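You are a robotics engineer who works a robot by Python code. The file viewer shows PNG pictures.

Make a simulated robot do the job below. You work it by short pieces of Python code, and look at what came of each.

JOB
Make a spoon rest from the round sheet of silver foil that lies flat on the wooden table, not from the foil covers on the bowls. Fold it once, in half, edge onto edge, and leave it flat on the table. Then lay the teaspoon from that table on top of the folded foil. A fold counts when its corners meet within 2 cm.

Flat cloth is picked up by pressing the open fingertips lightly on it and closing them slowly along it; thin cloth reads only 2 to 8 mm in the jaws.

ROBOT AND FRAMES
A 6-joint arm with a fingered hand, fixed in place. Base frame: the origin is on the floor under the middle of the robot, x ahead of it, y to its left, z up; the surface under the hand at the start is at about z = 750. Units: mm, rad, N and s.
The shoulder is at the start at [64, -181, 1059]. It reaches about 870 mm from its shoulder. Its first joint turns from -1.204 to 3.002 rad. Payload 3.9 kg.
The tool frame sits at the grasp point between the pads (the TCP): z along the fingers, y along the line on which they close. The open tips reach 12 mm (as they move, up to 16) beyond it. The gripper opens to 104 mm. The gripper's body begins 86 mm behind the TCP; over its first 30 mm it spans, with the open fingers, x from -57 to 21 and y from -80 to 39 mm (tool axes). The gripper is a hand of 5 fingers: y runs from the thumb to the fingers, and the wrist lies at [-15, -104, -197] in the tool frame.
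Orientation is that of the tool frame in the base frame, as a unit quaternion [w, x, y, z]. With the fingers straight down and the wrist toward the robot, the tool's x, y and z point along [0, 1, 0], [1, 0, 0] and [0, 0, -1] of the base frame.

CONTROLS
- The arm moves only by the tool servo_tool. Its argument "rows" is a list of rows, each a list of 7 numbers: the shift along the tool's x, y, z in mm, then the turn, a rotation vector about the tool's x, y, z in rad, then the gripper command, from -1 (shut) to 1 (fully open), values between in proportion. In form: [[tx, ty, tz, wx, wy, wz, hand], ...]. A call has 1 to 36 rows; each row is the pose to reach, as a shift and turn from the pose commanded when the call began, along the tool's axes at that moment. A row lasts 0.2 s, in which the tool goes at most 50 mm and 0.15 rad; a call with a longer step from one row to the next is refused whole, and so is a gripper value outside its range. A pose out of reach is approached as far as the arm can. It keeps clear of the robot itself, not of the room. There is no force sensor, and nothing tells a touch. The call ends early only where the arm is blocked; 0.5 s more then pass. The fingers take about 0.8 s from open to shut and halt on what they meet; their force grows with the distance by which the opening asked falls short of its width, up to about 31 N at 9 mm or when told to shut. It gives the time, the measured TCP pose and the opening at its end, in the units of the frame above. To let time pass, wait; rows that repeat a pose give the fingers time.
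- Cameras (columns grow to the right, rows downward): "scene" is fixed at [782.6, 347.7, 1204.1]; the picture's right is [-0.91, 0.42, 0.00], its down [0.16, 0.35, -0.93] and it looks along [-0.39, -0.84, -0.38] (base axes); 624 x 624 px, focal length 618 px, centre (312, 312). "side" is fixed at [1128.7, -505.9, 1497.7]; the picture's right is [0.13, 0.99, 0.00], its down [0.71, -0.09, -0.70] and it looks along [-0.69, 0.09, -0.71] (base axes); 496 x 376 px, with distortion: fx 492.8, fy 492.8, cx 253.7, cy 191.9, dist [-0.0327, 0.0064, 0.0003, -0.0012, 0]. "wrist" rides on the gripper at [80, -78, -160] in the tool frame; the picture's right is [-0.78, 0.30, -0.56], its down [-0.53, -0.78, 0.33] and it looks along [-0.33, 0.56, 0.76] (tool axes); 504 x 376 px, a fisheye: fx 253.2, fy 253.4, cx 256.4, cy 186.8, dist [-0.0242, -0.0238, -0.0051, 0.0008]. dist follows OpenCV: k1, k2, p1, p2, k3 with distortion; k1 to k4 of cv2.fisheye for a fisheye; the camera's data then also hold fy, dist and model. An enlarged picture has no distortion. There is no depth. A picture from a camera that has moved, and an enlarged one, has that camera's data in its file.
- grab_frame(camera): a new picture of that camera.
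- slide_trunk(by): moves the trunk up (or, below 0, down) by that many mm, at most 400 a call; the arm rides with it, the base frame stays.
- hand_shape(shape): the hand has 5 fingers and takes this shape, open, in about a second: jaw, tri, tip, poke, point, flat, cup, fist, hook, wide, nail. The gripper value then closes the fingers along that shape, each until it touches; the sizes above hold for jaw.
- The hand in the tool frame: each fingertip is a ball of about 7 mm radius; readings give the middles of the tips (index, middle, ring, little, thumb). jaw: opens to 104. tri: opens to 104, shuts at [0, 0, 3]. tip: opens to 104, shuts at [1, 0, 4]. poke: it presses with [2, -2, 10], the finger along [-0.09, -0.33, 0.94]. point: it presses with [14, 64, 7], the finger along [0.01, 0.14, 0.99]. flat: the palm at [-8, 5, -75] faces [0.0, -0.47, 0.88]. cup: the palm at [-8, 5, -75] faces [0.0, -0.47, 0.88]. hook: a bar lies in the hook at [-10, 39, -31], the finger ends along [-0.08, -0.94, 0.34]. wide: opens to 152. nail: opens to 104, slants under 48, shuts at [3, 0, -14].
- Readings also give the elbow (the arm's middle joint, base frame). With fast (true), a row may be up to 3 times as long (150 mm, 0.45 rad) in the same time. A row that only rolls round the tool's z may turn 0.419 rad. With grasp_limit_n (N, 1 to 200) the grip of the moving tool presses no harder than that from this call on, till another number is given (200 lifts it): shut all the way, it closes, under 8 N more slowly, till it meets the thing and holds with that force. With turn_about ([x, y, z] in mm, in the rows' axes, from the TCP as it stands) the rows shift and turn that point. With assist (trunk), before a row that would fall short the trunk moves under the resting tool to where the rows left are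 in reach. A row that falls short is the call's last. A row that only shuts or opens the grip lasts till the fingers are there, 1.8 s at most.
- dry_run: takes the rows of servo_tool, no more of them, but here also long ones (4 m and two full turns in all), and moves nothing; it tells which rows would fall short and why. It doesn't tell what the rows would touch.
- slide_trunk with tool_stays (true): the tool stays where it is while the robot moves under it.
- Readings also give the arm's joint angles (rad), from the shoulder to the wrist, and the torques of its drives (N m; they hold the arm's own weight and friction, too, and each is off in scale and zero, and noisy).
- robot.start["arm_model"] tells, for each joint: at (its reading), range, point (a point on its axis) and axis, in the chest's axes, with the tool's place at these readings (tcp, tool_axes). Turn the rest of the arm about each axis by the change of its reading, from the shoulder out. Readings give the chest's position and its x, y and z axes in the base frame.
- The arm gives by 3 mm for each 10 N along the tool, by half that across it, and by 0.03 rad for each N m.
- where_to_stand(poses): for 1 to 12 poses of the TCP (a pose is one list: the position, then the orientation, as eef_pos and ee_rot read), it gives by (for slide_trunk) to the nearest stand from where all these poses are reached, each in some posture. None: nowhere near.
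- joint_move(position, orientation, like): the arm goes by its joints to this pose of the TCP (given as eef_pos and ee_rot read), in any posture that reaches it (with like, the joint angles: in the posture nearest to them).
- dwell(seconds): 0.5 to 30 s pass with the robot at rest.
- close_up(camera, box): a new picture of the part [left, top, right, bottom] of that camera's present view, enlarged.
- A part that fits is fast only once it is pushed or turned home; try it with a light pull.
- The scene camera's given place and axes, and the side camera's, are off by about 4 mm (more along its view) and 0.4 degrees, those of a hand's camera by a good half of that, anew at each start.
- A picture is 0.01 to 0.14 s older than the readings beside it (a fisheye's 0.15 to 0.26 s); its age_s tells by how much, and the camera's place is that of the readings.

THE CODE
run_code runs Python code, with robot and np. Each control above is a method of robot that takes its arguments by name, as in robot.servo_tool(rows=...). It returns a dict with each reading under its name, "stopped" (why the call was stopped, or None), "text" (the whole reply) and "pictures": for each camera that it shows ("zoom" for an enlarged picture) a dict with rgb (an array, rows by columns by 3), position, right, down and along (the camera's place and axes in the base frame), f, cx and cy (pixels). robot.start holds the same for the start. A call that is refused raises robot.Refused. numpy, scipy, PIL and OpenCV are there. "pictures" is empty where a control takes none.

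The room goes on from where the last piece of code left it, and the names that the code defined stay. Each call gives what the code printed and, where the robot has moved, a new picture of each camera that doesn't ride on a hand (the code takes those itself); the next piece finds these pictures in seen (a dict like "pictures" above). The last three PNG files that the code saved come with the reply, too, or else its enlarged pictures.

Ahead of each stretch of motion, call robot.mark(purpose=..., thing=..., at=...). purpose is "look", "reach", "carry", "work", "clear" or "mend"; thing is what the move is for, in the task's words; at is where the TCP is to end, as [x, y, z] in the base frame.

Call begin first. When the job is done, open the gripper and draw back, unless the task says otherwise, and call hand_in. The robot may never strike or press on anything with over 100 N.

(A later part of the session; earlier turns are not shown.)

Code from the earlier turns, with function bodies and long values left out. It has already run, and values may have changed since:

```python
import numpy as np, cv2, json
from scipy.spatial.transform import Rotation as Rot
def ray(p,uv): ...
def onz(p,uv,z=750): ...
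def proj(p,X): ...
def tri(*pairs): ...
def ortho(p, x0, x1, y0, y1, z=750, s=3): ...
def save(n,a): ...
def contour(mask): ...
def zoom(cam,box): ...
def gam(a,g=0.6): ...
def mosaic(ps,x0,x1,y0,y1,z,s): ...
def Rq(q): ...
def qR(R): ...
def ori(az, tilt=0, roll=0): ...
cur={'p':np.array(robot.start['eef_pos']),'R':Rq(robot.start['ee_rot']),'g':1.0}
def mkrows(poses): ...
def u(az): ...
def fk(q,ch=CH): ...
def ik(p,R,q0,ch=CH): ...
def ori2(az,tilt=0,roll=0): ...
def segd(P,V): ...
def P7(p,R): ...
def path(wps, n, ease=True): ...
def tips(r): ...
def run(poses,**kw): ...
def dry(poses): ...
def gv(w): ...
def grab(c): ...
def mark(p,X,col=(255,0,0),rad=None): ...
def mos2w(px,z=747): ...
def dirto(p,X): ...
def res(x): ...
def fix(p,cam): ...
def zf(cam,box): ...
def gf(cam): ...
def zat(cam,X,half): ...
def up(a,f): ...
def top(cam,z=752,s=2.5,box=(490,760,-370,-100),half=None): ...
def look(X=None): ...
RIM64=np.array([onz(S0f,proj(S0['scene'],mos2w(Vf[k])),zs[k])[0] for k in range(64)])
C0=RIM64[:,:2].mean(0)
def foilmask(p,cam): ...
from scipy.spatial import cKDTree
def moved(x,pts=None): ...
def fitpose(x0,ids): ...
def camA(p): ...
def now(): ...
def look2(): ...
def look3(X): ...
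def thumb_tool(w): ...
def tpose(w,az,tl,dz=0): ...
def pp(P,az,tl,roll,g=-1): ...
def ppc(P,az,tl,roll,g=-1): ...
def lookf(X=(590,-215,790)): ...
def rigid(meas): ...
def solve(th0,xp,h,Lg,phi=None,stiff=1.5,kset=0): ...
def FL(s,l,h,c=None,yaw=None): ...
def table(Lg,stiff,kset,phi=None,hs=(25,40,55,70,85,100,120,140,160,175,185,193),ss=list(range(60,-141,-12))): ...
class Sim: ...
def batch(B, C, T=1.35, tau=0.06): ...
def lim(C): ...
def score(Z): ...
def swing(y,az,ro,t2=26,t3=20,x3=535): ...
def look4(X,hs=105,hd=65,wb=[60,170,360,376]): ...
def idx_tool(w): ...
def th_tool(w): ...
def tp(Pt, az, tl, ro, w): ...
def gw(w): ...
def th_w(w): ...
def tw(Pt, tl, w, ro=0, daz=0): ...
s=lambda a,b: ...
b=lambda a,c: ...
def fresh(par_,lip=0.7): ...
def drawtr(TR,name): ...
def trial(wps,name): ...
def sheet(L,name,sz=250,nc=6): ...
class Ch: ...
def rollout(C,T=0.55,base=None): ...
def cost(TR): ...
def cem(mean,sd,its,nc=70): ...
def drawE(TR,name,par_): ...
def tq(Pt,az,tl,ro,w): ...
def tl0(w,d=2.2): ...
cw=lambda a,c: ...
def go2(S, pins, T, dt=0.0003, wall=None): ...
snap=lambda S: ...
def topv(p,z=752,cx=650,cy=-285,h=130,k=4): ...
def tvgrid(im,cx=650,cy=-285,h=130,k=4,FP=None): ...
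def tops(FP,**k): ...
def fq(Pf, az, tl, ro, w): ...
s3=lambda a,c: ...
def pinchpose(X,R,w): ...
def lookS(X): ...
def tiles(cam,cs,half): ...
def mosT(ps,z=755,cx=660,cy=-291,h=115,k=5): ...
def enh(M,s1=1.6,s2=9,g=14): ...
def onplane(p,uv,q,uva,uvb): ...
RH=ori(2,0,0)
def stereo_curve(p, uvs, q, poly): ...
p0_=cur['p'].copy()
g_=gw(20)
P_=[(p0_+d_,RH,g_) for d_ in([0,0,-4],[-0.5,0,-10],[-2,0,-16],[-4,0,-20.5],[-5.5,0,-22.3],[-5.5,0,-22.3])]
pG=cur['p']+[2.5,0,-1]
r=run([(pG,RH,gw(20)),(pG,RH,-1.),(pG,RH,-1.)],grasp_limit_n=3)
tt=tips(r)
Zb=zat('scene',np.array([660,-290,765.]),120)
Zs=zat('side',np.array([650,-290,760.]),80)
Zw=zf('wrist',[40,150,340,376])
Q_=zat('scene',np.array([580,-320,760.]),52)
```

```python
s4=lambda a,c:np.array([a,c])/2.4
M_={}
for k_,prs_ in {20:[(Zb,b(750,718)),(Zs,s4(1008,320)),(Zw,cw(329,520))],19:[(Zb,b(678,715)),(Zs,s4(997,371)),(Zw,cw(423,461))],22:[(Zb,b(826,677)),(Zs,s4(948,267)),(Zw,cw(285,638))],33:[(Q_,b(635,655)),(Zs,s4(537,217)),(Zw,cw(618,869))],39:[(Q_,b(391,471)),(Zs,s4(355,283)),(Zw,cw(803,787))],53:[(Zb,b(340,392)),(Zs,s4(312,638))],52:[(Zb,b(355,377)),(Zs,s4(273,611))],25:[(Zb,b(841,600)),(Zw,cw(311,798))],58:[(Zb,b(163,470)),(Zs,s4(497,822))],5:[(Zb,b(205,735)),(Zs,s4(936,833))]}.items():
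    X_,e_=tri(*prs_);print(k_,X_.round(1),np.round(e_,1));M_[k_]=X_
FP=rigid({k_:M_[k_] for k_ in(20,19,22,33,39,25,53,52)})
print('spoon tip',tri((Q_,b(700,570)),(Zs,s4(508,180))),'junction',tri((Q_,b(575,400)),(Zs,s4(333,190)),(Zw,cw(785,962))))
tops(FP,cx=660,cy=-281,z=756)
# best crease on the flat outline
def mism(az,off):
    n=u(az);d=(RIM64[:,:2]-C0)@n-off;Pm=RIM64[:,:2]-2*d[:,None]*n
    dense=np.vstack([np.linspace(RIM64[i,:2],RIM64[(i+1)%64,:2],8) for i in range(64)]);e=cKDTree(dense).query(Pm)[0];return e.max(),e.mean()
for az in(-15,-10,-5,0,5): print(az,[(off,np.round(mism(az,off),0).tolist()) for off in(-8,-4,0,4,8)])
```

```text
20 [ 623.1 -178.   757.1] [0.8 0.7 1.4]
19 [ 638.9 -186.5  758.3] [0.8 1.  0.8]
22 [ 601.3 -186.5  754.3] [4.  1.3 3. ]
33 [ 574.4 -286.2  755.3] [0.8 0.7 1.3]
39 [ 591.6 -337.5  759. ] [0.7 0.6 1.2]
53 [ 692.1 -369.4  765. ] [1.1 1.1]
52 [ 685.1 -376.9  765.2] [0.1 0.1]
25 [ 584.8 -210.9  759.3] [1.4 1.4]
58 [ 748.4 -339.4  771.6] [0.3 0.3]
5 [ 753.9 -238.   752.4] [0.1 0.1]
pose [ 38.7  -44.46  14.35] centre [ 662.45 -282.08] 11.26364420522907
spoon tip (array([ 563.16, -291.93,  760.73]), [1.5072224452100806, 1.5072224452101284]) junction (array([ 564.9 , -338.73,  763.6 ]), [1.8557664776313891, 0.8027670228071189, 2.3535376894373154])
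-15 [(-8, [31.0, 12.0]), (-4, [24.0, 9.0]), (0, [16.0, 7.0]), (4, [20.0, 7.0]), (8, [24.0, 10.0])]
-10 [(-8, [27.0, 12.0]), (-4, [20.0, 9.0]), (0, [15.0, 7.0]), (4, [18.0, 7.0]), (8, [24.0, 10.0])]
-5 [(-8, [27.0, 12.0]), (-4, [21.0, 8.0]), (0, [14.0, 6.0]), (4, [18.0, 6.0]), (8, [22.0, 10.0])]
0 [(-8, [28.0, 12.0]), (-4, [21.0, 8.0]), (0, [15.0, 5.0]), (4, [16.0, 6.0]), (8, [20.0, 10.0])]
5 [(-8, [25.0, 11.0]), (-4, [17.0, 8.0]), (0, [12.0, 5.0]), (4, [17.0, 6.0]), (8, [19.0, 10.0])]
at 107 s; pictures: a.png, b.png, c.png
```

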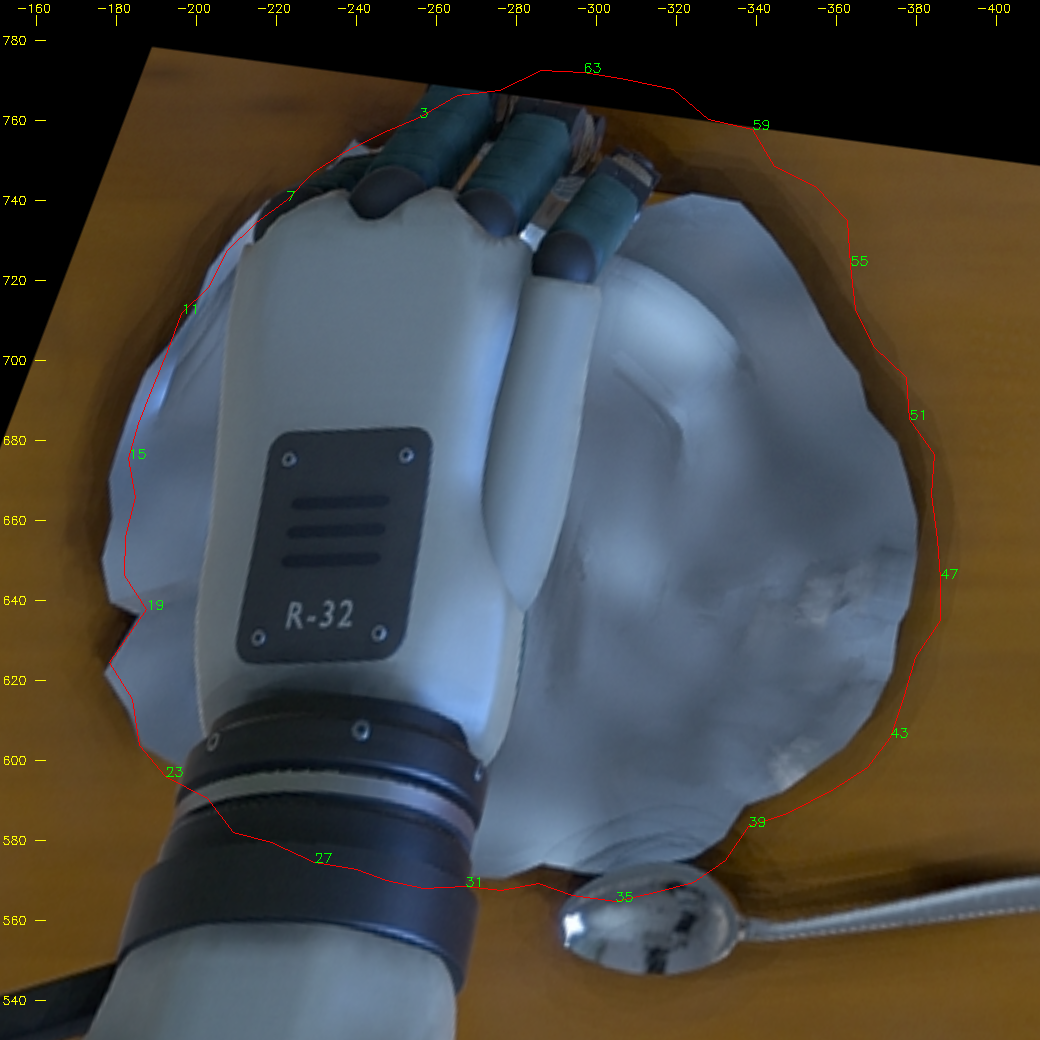

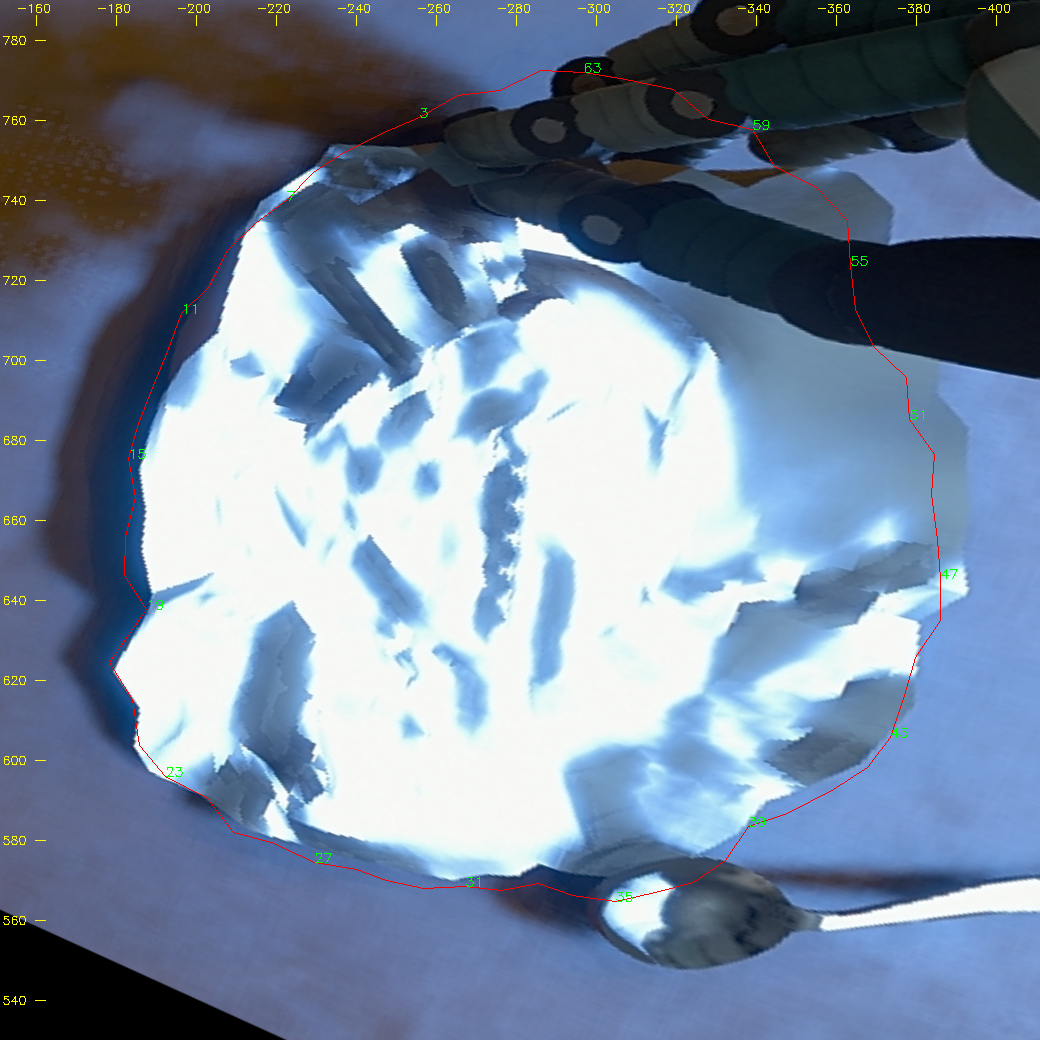

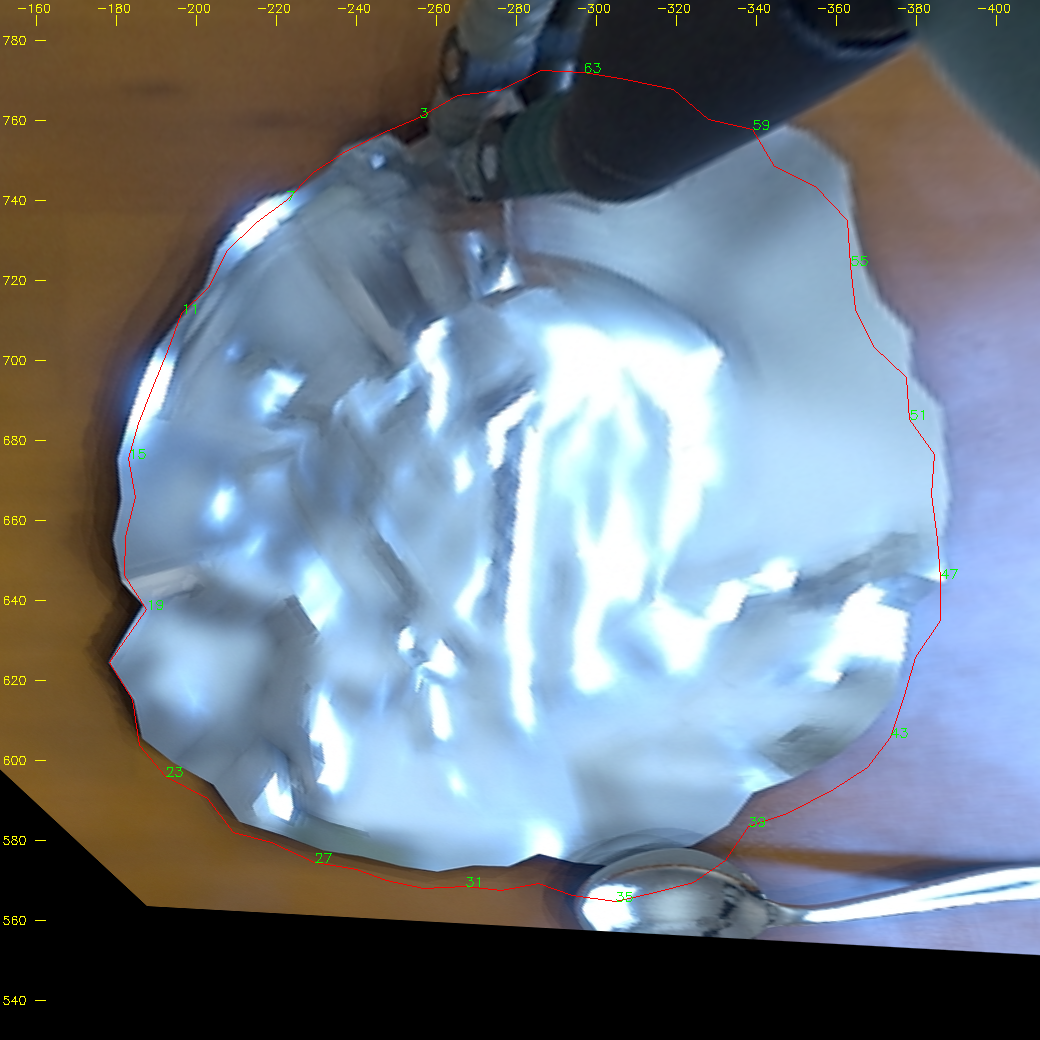

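```python
EN3=[(42,38,.15,1,1),(42,55,.2,1,1),(50,55,.3,1,1),(72,46,.2,1,1),(50,46,.2,1.5,1),(42,46,.2,1.5,1),(60,46,.2,1.5,1),(72,60,.25,1.5,1)]
def simarc(rho,cx,cz,tls,draw=None):
    th_=np.zeros(20);th_[-1]=1.5;A_=Ch(EN3,20,th_,-100.);TR=[snap(A_)];Fw=[]
    for an_,tl in zip((25,50,70,90,110,130,148,160),tls):
        g_=rho*np.exp(1j*np.radians(an_))+cx+1j*cz;d_=5*np.exp(1j*np.radians(90+tl))
        F_=go2(A_,{20:((g_+d_).real,(g_+d_).imag),19:((g_-d_).real,(g_-d_).imag)},0.5,wall=-100);TR.append(snap(A_));Fw.append(F_['w'])
    a0=A_.a0[2:16];s_=(np.arange(2,16)+1)*10.;wt=np.maximum(a0,0);mc=(wt*s_[:,None]).sum(0)/wt.sum(0);sd_=np.sqrt((wt*(s_[:,None]-mc)**2).sum(0)/wt.sum(0))
    print(rho,cx,cz,'centre',mc.round(0),'sd',sd_.round(0),'Fmax',np.max(Fw,0).round(1))
    go2(A_,{},0.8,wall=-100);TR.append(snap(A_))
    if draw: drawE(np.array(TR),draw,EN3)
tl1=(0,0,3,12,25,38,45,45)
simarc(95,0,0,tl1,'a.png');simarc(95,2,4,tl1);simarc(95,0,-4,tl1);simarc(95,4,0,tl1);simarc(95,-3,0,tl1)
AX=14.;CX=np.array([661.,-282,752.]);a3=np.r_[u(AX),0];c3=np.r_[u(AX+90),0]
PT0=np.array([0,-2.5,4.2])  # the pinch in the tool frame
pin0=np.array(r['eef_pos'])+Rq(r['ee_rot']).apply(PT0);print(pin0,(pin0-CX)@a3,(pin0-CX)@c3)
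OF2=np.array([-2.2,1.5,1.3])
def arc(an,rho,tl,lat=None,cx=0,cz=0,g=-1.):
    lat=(pin0-CX)@c3 if lat is None else lat
    R=Rot.from_rotvec(-c3*np.radians(tl))*RH;X=CX+a3*(cx+rho*np.cos(np.radians(an)))+c3*lat+[0,0,cz+rho*np.sin(np.radians(an))]
    return (X-OF2-R.apply(PT0),R,g)
AN=[7,25,50,70,90,110,130,148,160];TL=[0,0,0,3,12,25,38,45,45];RH_=[88,90,93,93,93,93,93,93,93]
def arcs(a0,a1,n): 
    t=np.arange(1,n+1)/n;t=0.7*(0.5-0.5*np.cos(np.pi*t))+0.3*t
    return [arc(a,np.interp(a,AN,RH_),np.interp(a,AN,TL)) for a in a0+(a1-a0)*t]
print(cur['p'],arc(7,88,0)[0]);print(robot.dry_run(rows=mkrows(arcs(7,160,24)))['text'][:500])
```

```text
95 0 0 centre [104. 105. 106. 103. 104. 105. 104. 103.] sd [5. 5. 5. 5. 6. 5. 6. 8.] Fmax [0.5 0.2 0.3 0.8 0.6 0.4 0.8 0.9]
95 2 4 centre [100. 102. 105. 101. 100. 100. 100. 100.] sd [0. 4. 5. 3. 1. 1. 0. 2.] Fmax [0.1 0.2 0.3 0.2 0.2 0.2 0.1 0.6]
95 0 -4 centre [105. 106. 107. 104. 107. 106. 105. 106.] sd [ 6.  5.  7.  9.  9.  7. 10. 11.] Fmax [0.5 0.2 0.4 0.8 0.6 0.4 0.7 1. ]
95 4 0 centre [104. 106. 107. 103. 105. 105. 103. 102.] sd [5. 5. 5. 5. 5. 5. 5. 4.] Fmax [0.2 0.3 0.3 0.2 0.5 0.3 0.2 0.7]
95 -3 0 centre [102. 103. 104. 102. 103. 103. 103. 103.] sd [ 8.  5.  7. 10.  9.  6.  9. 10.] Fmax [0.4 0.2 0.3 0.5 0.5 0.4 0.6 1. ]
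[ 748.31 -269.59  762.3 ] 87.71616265927675 -9.080883060198648
[ 753.6 -271.7  765. ] [ 752.64 -271.09  765.62]
every row is in reach
fingertips at the last pose, as now bent (base frame): [[582.0, -307.0, 788.0], [582.0, -324.0, 785.0], [580.0, -340.0, 784.0], [574.0, -358.0, 792.0], [574.0, -313.0, 780.0]]
at 107 s; pictures: scene, side, a.png
```

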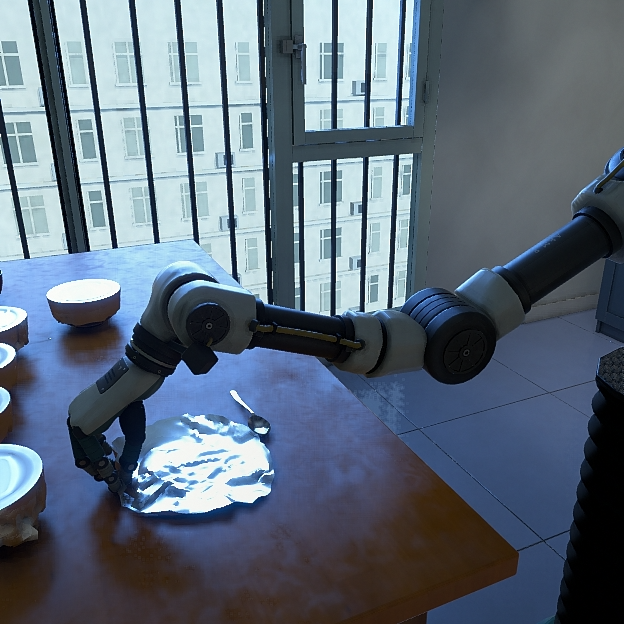

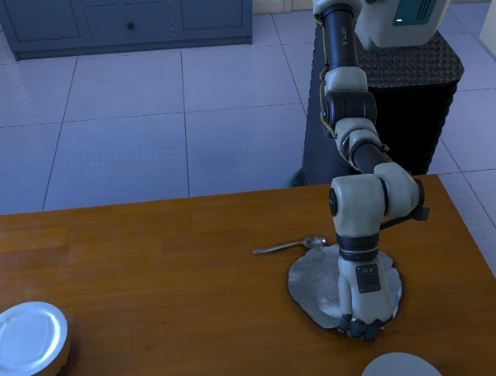

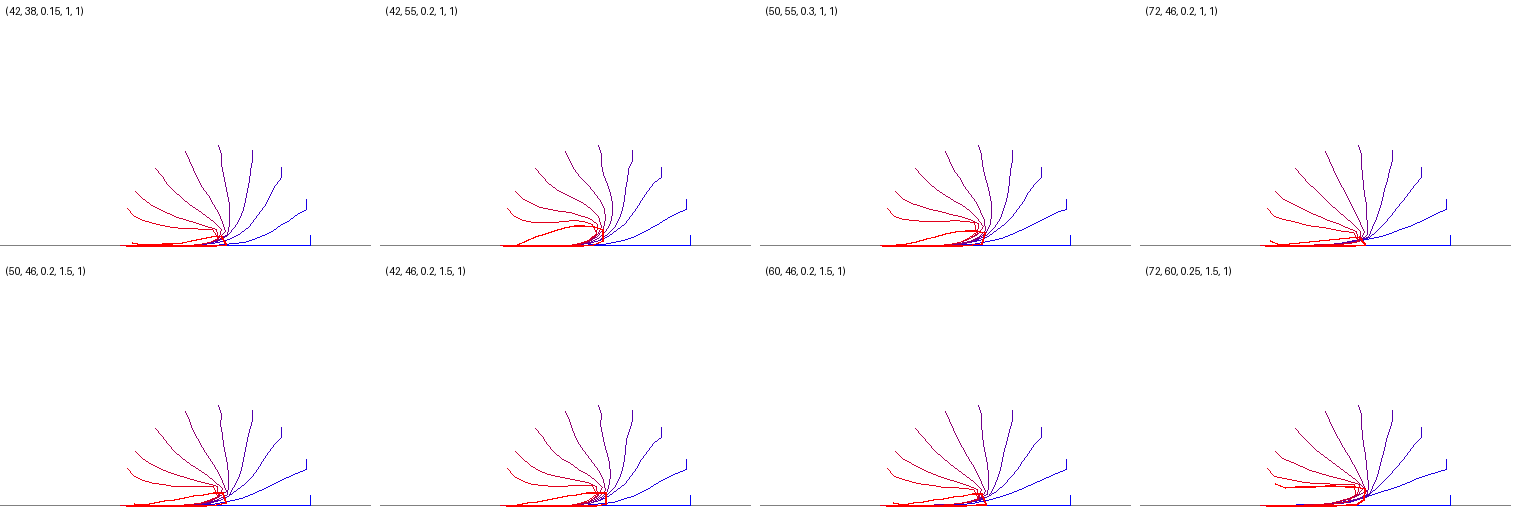

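```python
AN=[7,25,50,70,90,110,130,148,160];TL=[0,0,0,3,12,25,38,45,45];RH_=[88,89,91.5,93,93,93,93,93,93];CXs=[0.8,0,0.5,2,2,2,2,2,2];CZs=[0,0,2,4,4,4,4,4,4]
def arcs(a0,a1,n):
    t=np.arange(1,n+1)/n;t=0.7*(0.5-0.5*np.cos(np.pi*t))+0.3*t;I=lambda a,T:np.interp(a,AN,T)
    return [arc(a,I(a,RH_),I(a,TL),cx=I(a,CXs),cz=I(a,CZs)) for a in a0+(a1-a0)*t]
robot.mark(purpose='work',thing='silver foil',at=[float(v) for v in arcs(7,160,2)[-1][0]])
r=run(arcs(7,68,11),grasp_limit_n=3)
def lookF(X=np.array([640,-290,780.]),wb=[40,130,340,376]):
    Zb=zat('scene',X,115);Zs=zat('side',X,80);Zw=zf('wrist',wb)
    save('a.png',up(gam(Zb['rgb'],0.8),1.6));save('b.png',up(gam(Zs['rgb']),2.2));save('c.png',up(gam(Zw['rgb'],0.8),2));return Zb,Zs,Zw
Zb,Zs,Zw=lookF()
```

```text
stopped None t 109.2 pos [701.0, -283.0, 844.4] err [-2.24  0.41 -0.5 ] roterr [0.19 0.2  0.14] w 0.1
 tips [[5.8, 2.8, 4.2], [-11.7, 1.5, 3.7], [-27.7, 0.6, 1.5], [-43.1, 1.7, -12.2], [-0.1, -8.3, 4.4]]
 tips base [[703.8, -277.1, 840.4], [703.0, -294.6, 840.6], [702.6, -310.6, 842.6], [692.9, -283.3, 839.6]]
 tq [17.46, 3.67, 0.27, 6.8, -0.58, 0.63, -0.21] chest [28.9, -3.1, 1067.5]
at 109 s; pictures: scene, side, a.png, b.png, c.png
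```

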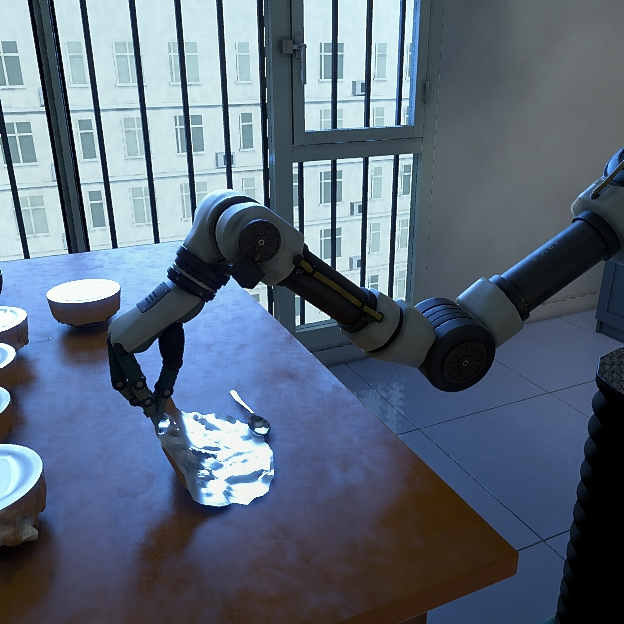

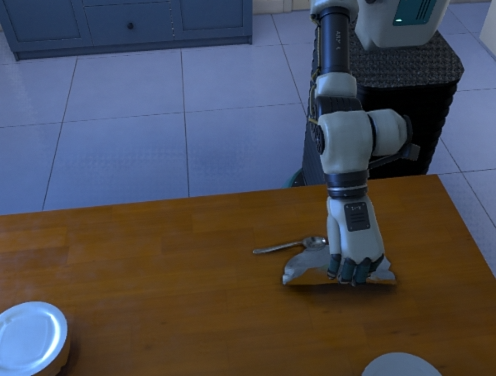

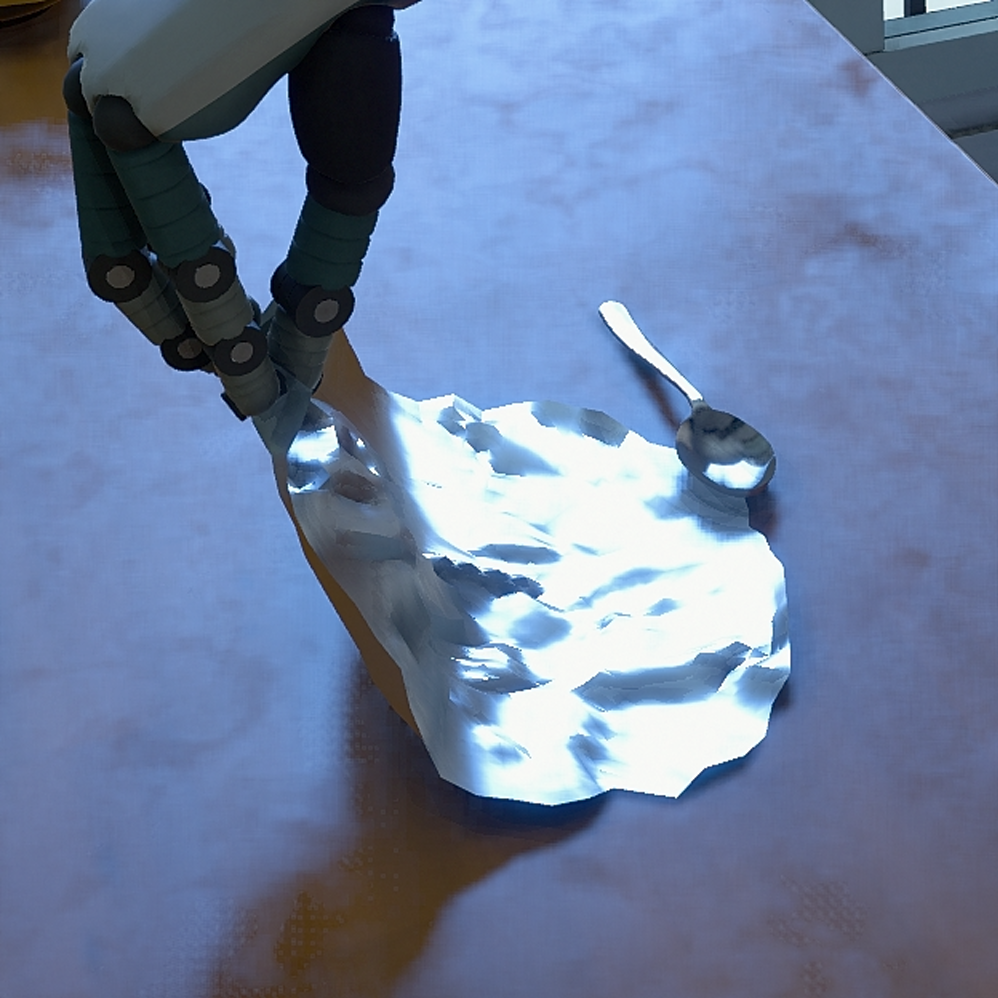

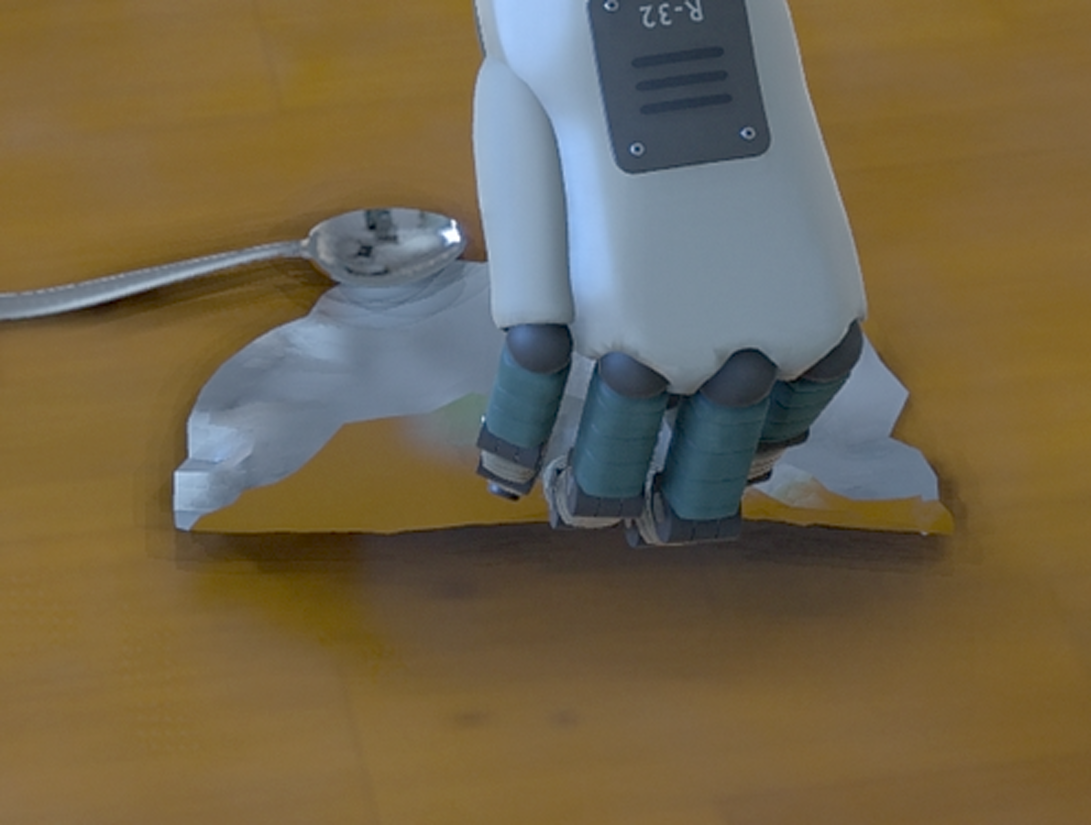

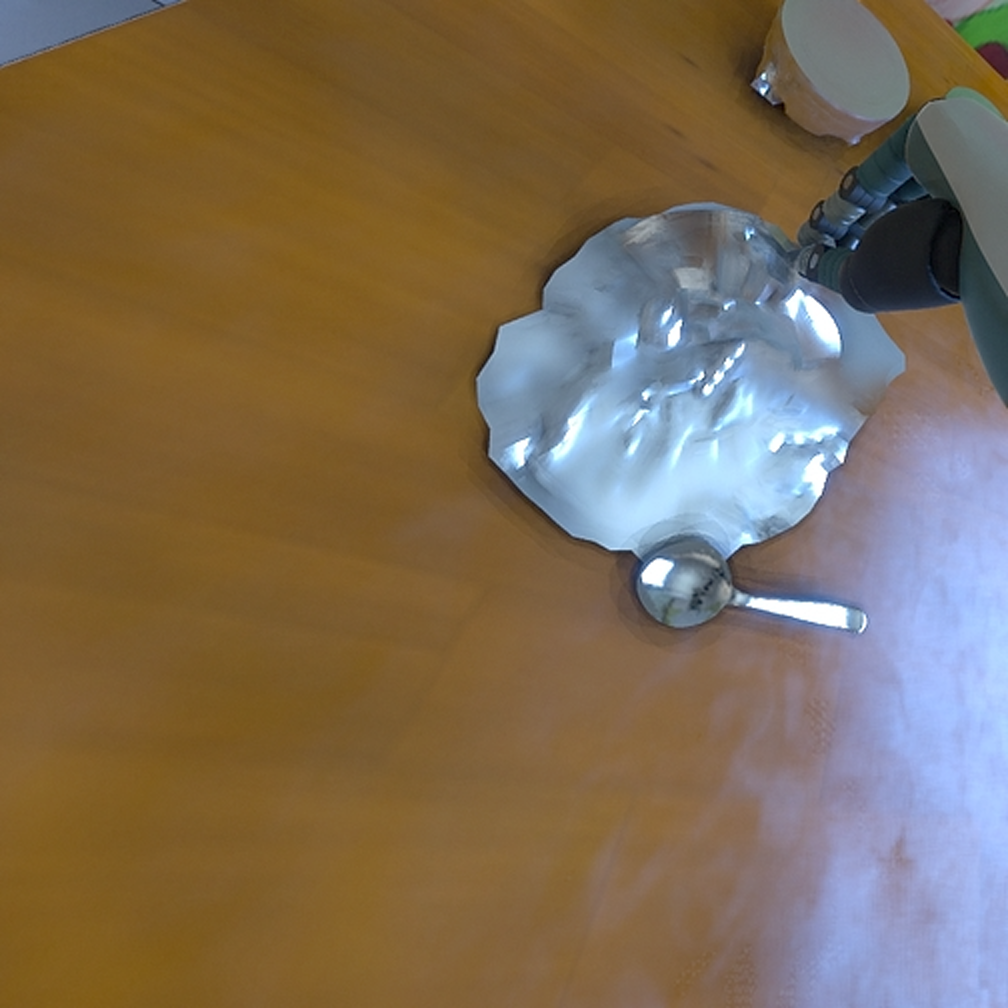

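```python
M_={}
for k_,prs_ in {20:[(Zb,b(678,797)),(Zs,s(909,392)),(Zw,cw(499,326))],19:[(Zb,b(610,789)),(Zs,s(890,436)),(Zw,cw(543,307))],39:[(Zb,b(655,443)),(Zs,s(306,315)),(Zw,cw(743,546))],33:[(Zb,b(749,527)),(Zw,cw(629,550))],22:[(Zb,b(765,738)),(Zw,cw(476,376))],25:[(Zb,b(789,673)),(Zw,cw(489,455))],'Lh':[(Zb,b(440,775)),(Zs,s(952,520))],'17':[(Zb,b(552,805)),(Zs,s(920,447))],'16':[(Zb,b(480,797)),(Zs,s(937,478))],'R47':[(Zb,b(450,395)),(Zs,s(174,473)),(Zw,cw(843,462))],'58':[(Zs,s(343,424)),(Zw,cw(905,362))]}.items():
    X_,e_=tri(*prs_);print(k_,X_.round(1),np.round(e_,1));M_[k_]=X_
FP=rigid({k_:M_[k_] for k_ in(20,19,22,33,39,25)})
print(onz(Zs,np.array([s(175,528),s(380,534),s(540,522),s(760,520),s(950,534)]),757).round(1))
tops(FP,cx=640,cy=-281,z=756)
```

```text
20 [ 625.9 -182.6  752.1] [0.3 0.5 0.6]
19 [ 640.2 -192.7  752.6] [0.5 0.6 0.6]
39 [ 579.5 -340.8  754.2] [1.  0.7 1.2]
33 [ 567.1 -287.3  752.3] [0.2 0.2]
22 [ 602.9 -188.6  757.9] [3.3 3.3]
25 [ 583.4 -212.8  756.1] [0.1 0.1]
Lh [ 681.8 -192.9  772. ] [1.7 1.7]
17 [ 653.4 -188.1  759. ] [4.3 4.3]
16 [ 669.9 -190.1  766.7] [5.5 5.5]
R47 [ 630.6 -386.9  759.5] [0.7 0.4 0.8]
58 [ 675.2 -355.7  836.6] [1.2 1.2]
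pose [ 36.77 -50.05  12.25] centre [ 660.52 -287.67] 2.455544274099452
[[ 645.9 -388.9  757. ]
 [ 654.8 -336.1  757. ]
 [ 656.8 -293.7  757. ]
 [ 663.8 -236.3  757. ]
 [ 674.6 -188.4  757. ]]
at 109 s; pictures: a.png, b.png, c.png
```

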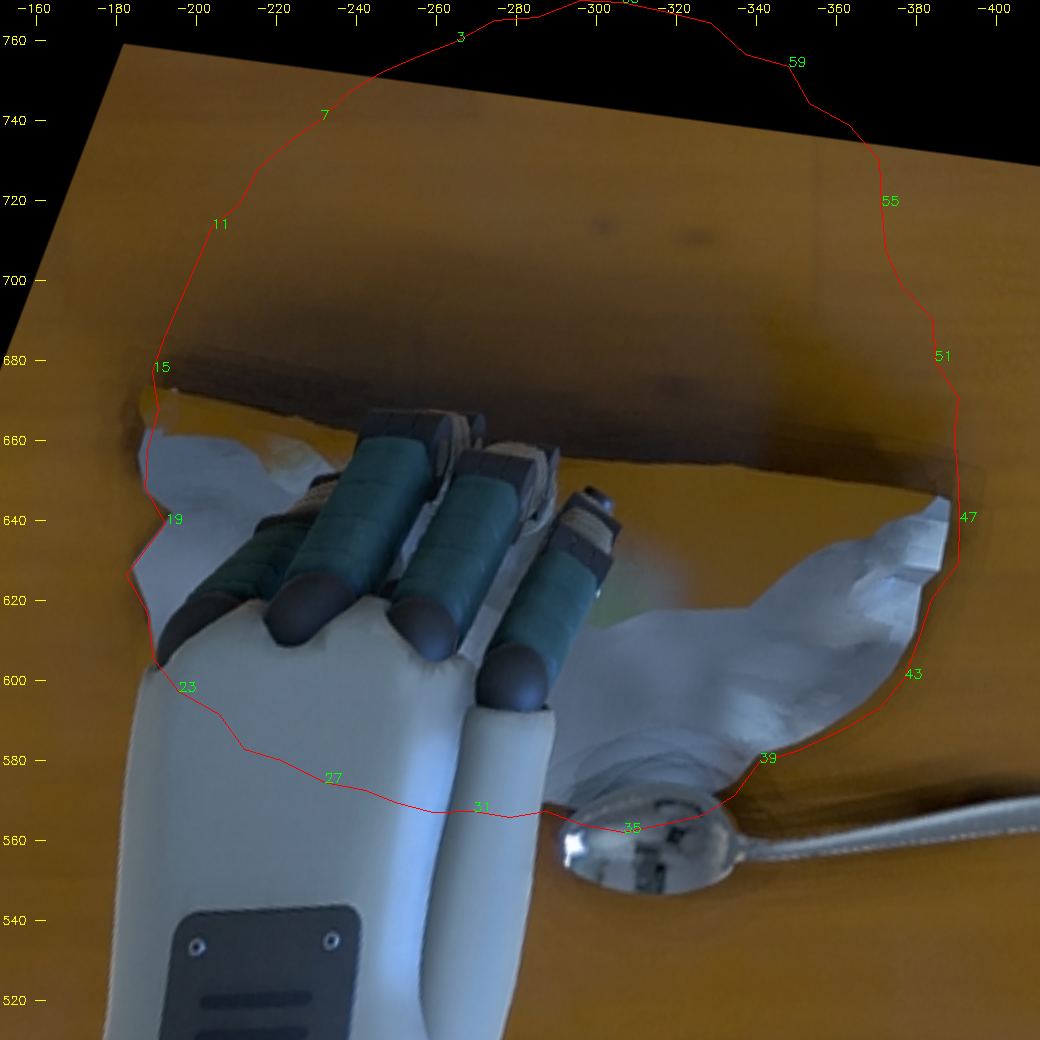

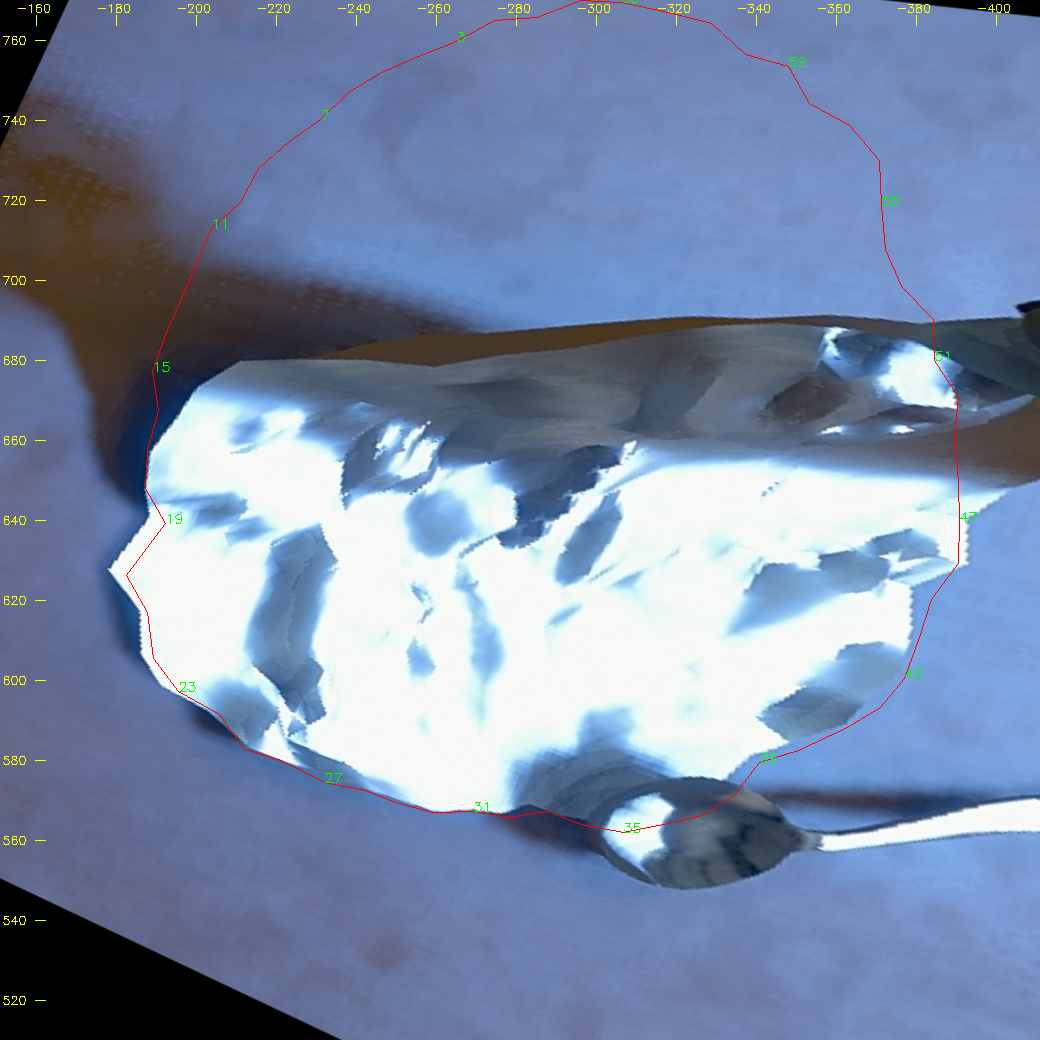

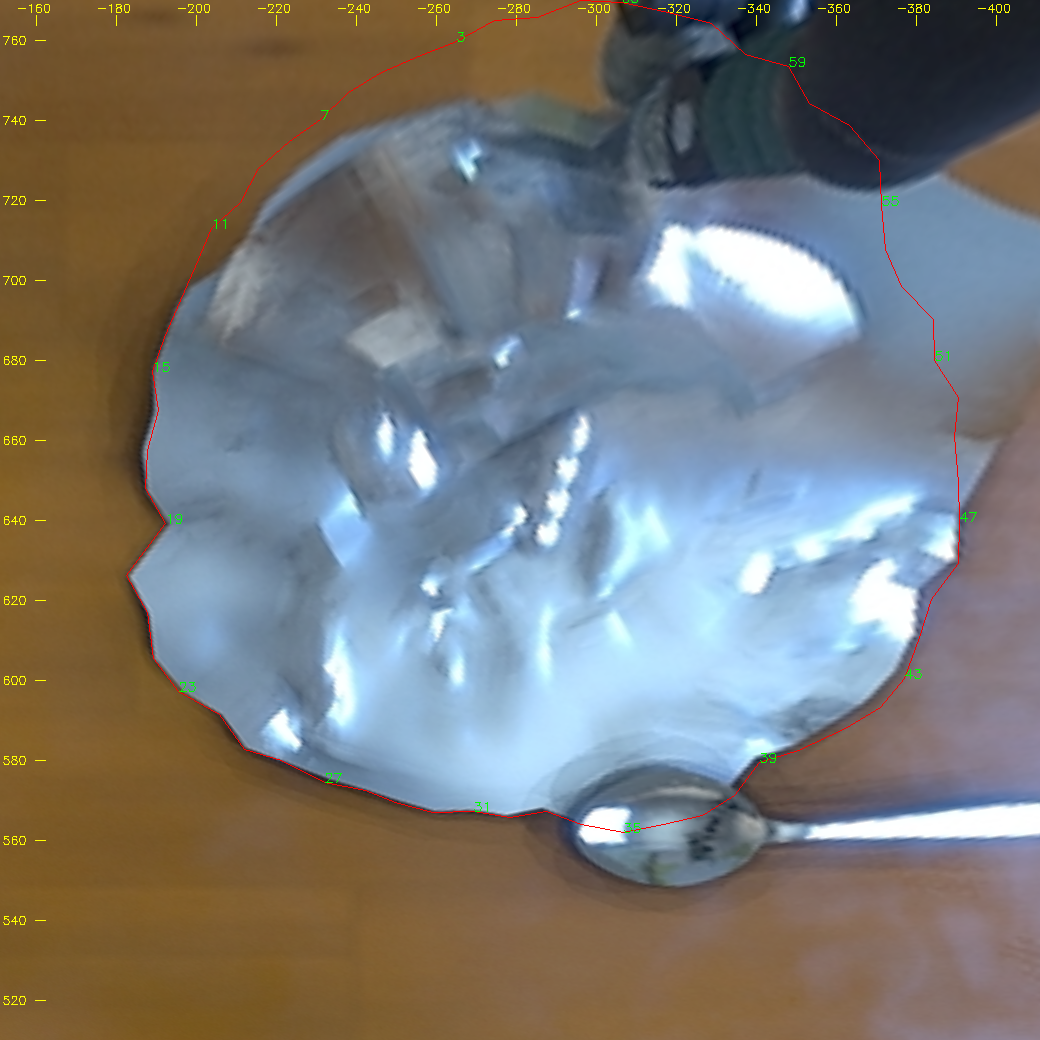

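```python
Lb=zat('scene',np.array([680,-230,795.]),62);Lw=zf('wrist',[170,170,320,320]);Rs_=zat('side',np.array([650,-350,790.]),41);Rb=zat('scene',np.array([660,-360,790.]),52)
save('a.png',up(gam(Lb['rgb'],0.7),1.6));save('b.png',up(gam(Rs_['rgb']),2.2));save('c.png',up(gam(Lw['rgb'],0.8),2))
```

```text
at 109 s; pictures: a.png, b.png, c.png
```

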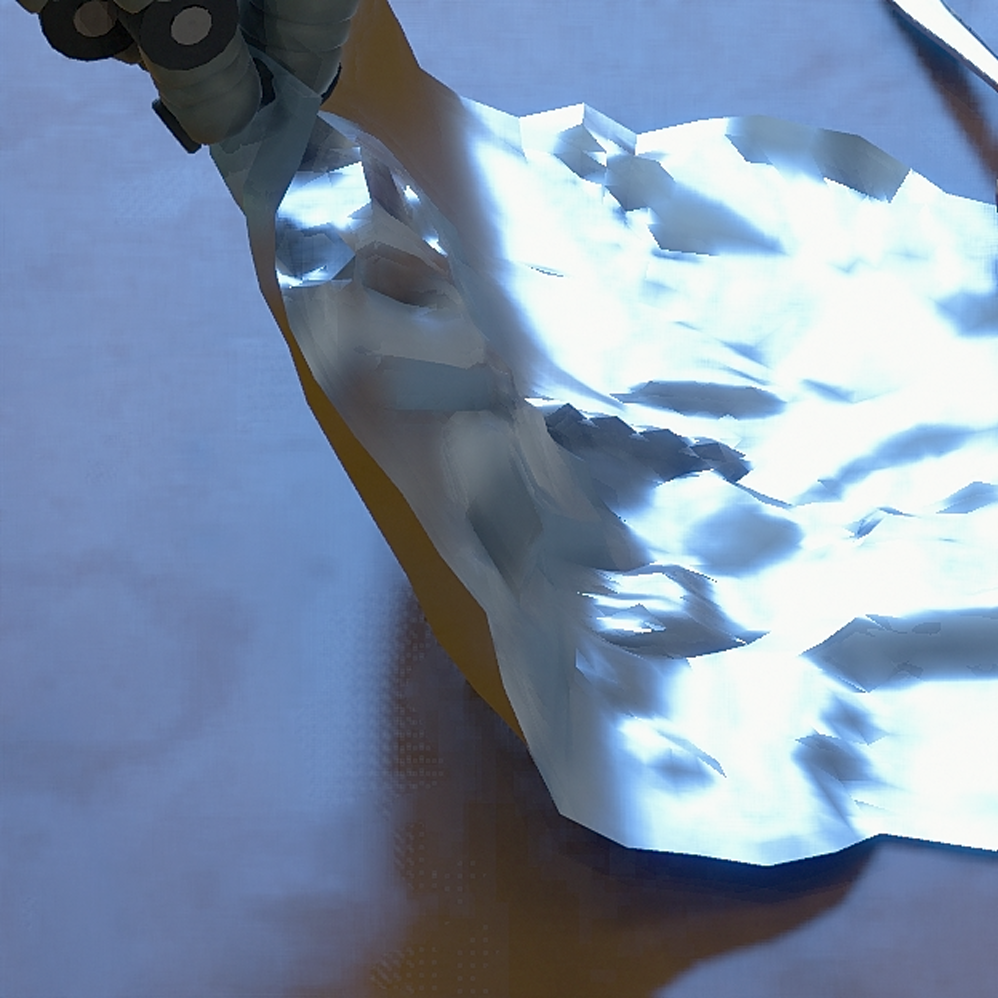

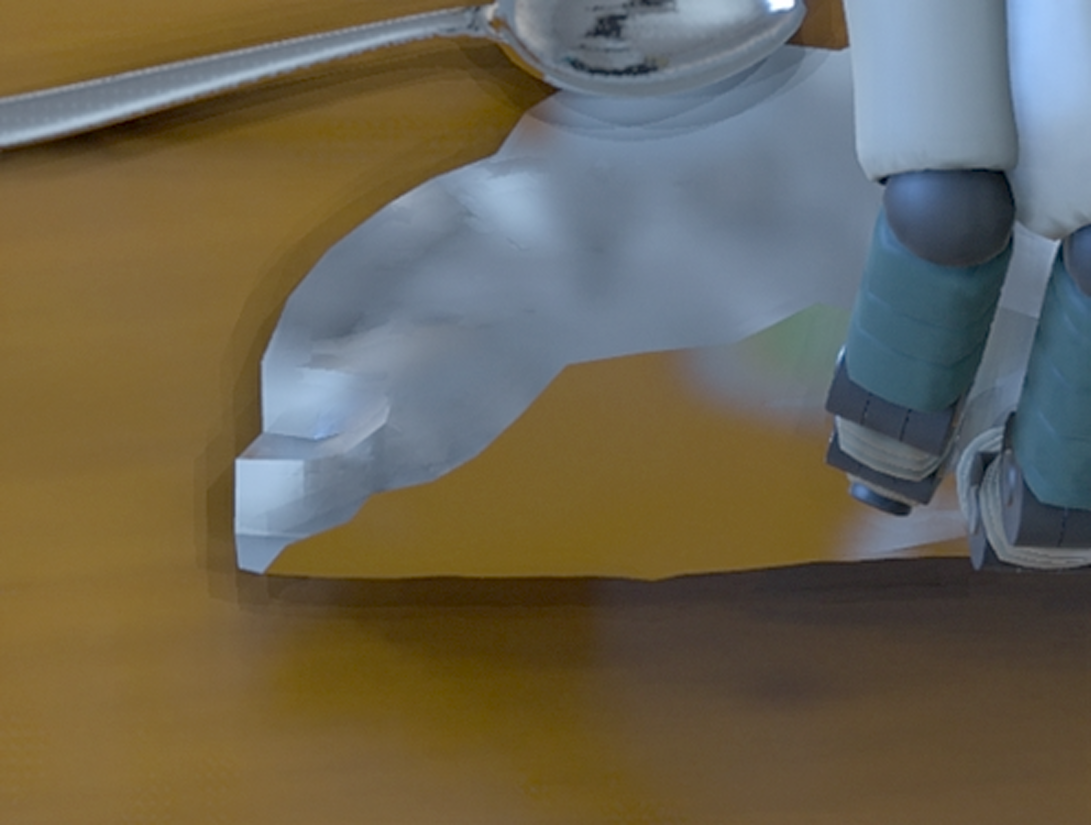

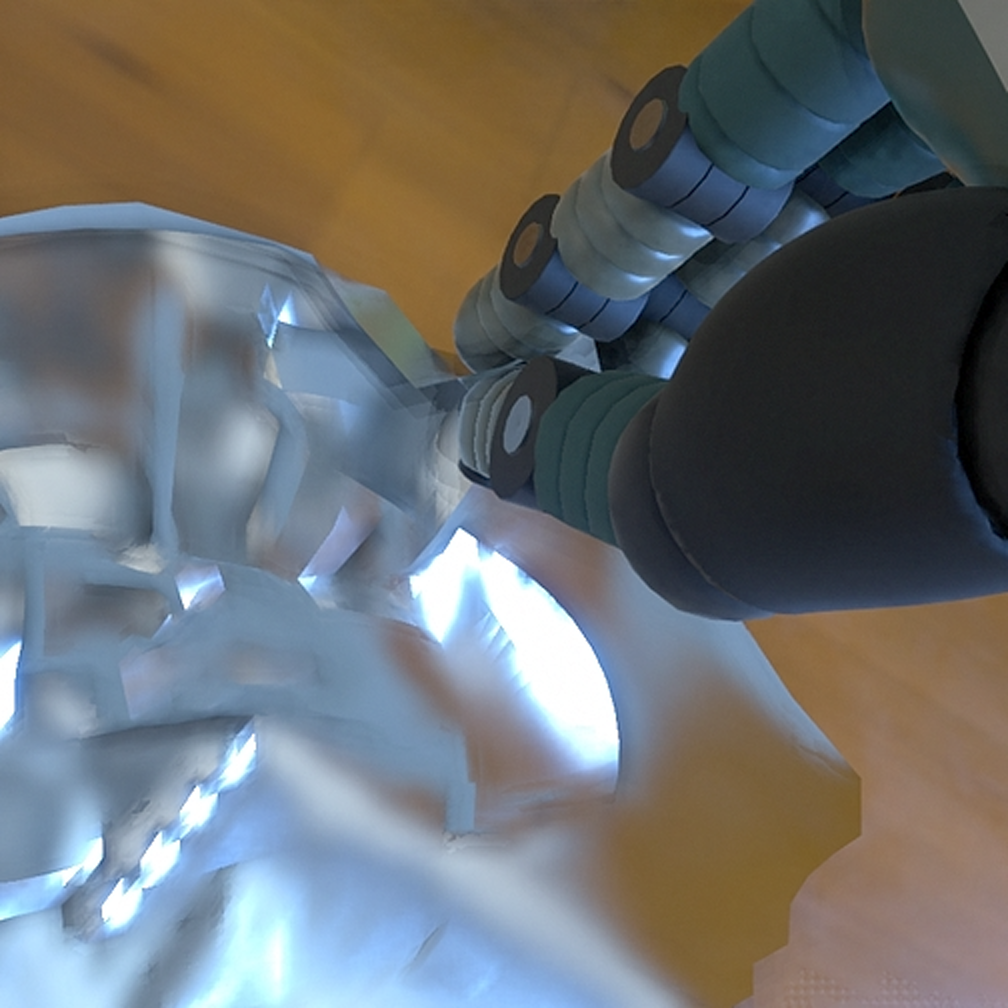

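```python
Lp=[cw(*v) for v in[(543,307),(543,288),(553,272),(575,256),(590,237),(610,222),(640,216),(665,210),(690,203),(715,202),(745,210),(768,222),(790,240)]]
Rp=[cw(*v) for v in[(743,546),(770,540),(790,528),(808,513),(822,497),(826,478),(843,462),(847,450),(855,436),(868,417),(880,398),(887,382),(903,372),(905,360),(888,337),(875,315)]]
print(stereo_curve(Lb,[b(*v) for v in[(880,835),(835,853),(768,866),(690,855),(628,848),(560,813),(525,745),(497,672),(485,610),(440,555),(400,490),(310,372),(285,318),(275,220)]],Zw,Lp).round(1))
print(stereo_curve(Rs_,[s(*v) for v in[(262,360),(262,432),(236,459),(236,533),(239,570),(263,574),(287,545),(350,522),(372,493),(430,483),(485,452),(565,366),(735,343)]],Zw,Rp).round(1))
```

```text
[[ 639.5 -193.1  751.6    0.9]
 [ 647.4 -187.9  755.1    0.1]
 [ 656.9 -187.3  756.6    0.1]
 [ 666.6 -190.6  759.4    0. ]
 [ 674.8 -190.9  763.2    0.1]
 [ 683.  -193.2  770.1    0.2]
 [ 686.  -197.   779.5    0. ]
 [ 687.8 -202.1  788.3    0.1]
 [ 688.  -205.   796.5    0.2]
 [ 692.1 -211.   802.6    0.1]
 [ 695.5 -216.4  810.4    0.1]
 [ 703.3 -230.5  822.6    0.1]
 [ 704.6 -238.9  826.4    0. ]
 [ 702.8 -250.3  834.8    0.1]]
[[ 613.5 -379.8  757.9    0. ]
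 [ 630.6 -383.2  765.8    0. ]
 [ 631.3 -386.7  761.2    0. ]
 [ 644.4 -389.   763.2    0.1]
 [ 653.1 -390.4  767.8    0.1]
 [ 658.6 -388.5  774.6    0.1]
 [ 656.9 -385.1  778.2    0. ]
 [ 663.6 -378.8  791.9    0.1]
 [ 661.6 -375.7  794.9    0.1]
 [ 668.2 -370.1  805.6    0.1]
 [ 676.4 -366.   823.4    0.1]
 [ 672.9 -356.1  834.8    0.1]
 [ 678.8 -337.   844.2    0.2]]
at 109 s; pictures: none, as the robot has not moved
```

```python
AX=-3.;CX=np.array([660.5,-287.7,752.]);a3=np.r_[u(AX),0];c3=np.r_[u(AX+90),0]
pin0=np.array(r['eef_pos'])+Rq(r['ee_rot']).apply(PT0);print(pin0,(pin0-CX)@a3,(pin0-CX)@c3)
OF2=np.array([-2.0,0.6,0.3])
RH0=RH;RH=(Rot.from_rotvec(-c3*np.radians(2.7))).inv()*cur['R']
AN=[67,80,90,110,130,148,160];TL=[2.7,7,12,25,38,45,45];RH_=[91,92,92,92,92,92,92];CXs=[2]*7;CZs=[5]*7
print(cur['p'],arcs(67,67.01,1)[0][0]);print(robot.dry_run(rows=mkrows(arcs(67,160,16)))['text'][:400])
P_=arcs(67,114,9)
if dry(P_):
    robot.mark(purpose='work',thing='silver foil',at=[float(v) for v in arcs(67,160,2)[-1][0]])
    r=run(P_,grasp_limit_n=3);Zb,Zs,Zw=lookF()
```

```text
[ 698.68 -283.02  840.1 ] 37.883468203858754 6.673542516728454
[ 703.24 -283.41  844.9 ] [ 702.64 -283.56  844.78]
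every row is in reach
fingertips at the last pose, as now bent (base frame): [[580.0, -270.0, 793.0], [579.0, -287.0, 792.0], [576.0, -303.0, 795.0], [569.0, -319.0, 806.0], [572.0, -277.0, 786.0]]
every row is in reach
stopped None t 112.3 pos [626.1, -279.4, 847.2] err [-1.66  0.24  1.58] roterr [-0.03  0.17 -0.04] w 0.1
 tips [[5.8, 2.8, 4.2], [-11.7, 1.5, 3.7], [-27.7, 0.6, 1.5], [-43.1, 1.7, -12.2], [-0.1, -8.3, 4.4]]
 tips base [[630.3, -273.5, 844.6], [629.5, -291.1, 844.9], [628.2, -307.1, 846.9], [620.8, -279.9, 839.5]]
 tq [10.6, 5.17, 0.31, 6.41, -0.67, 1.11, -0.16] chest [26.3, -2.7, 1067.9]
at 112 s; pictures: scene, side, a.png, b.png, c.png
```

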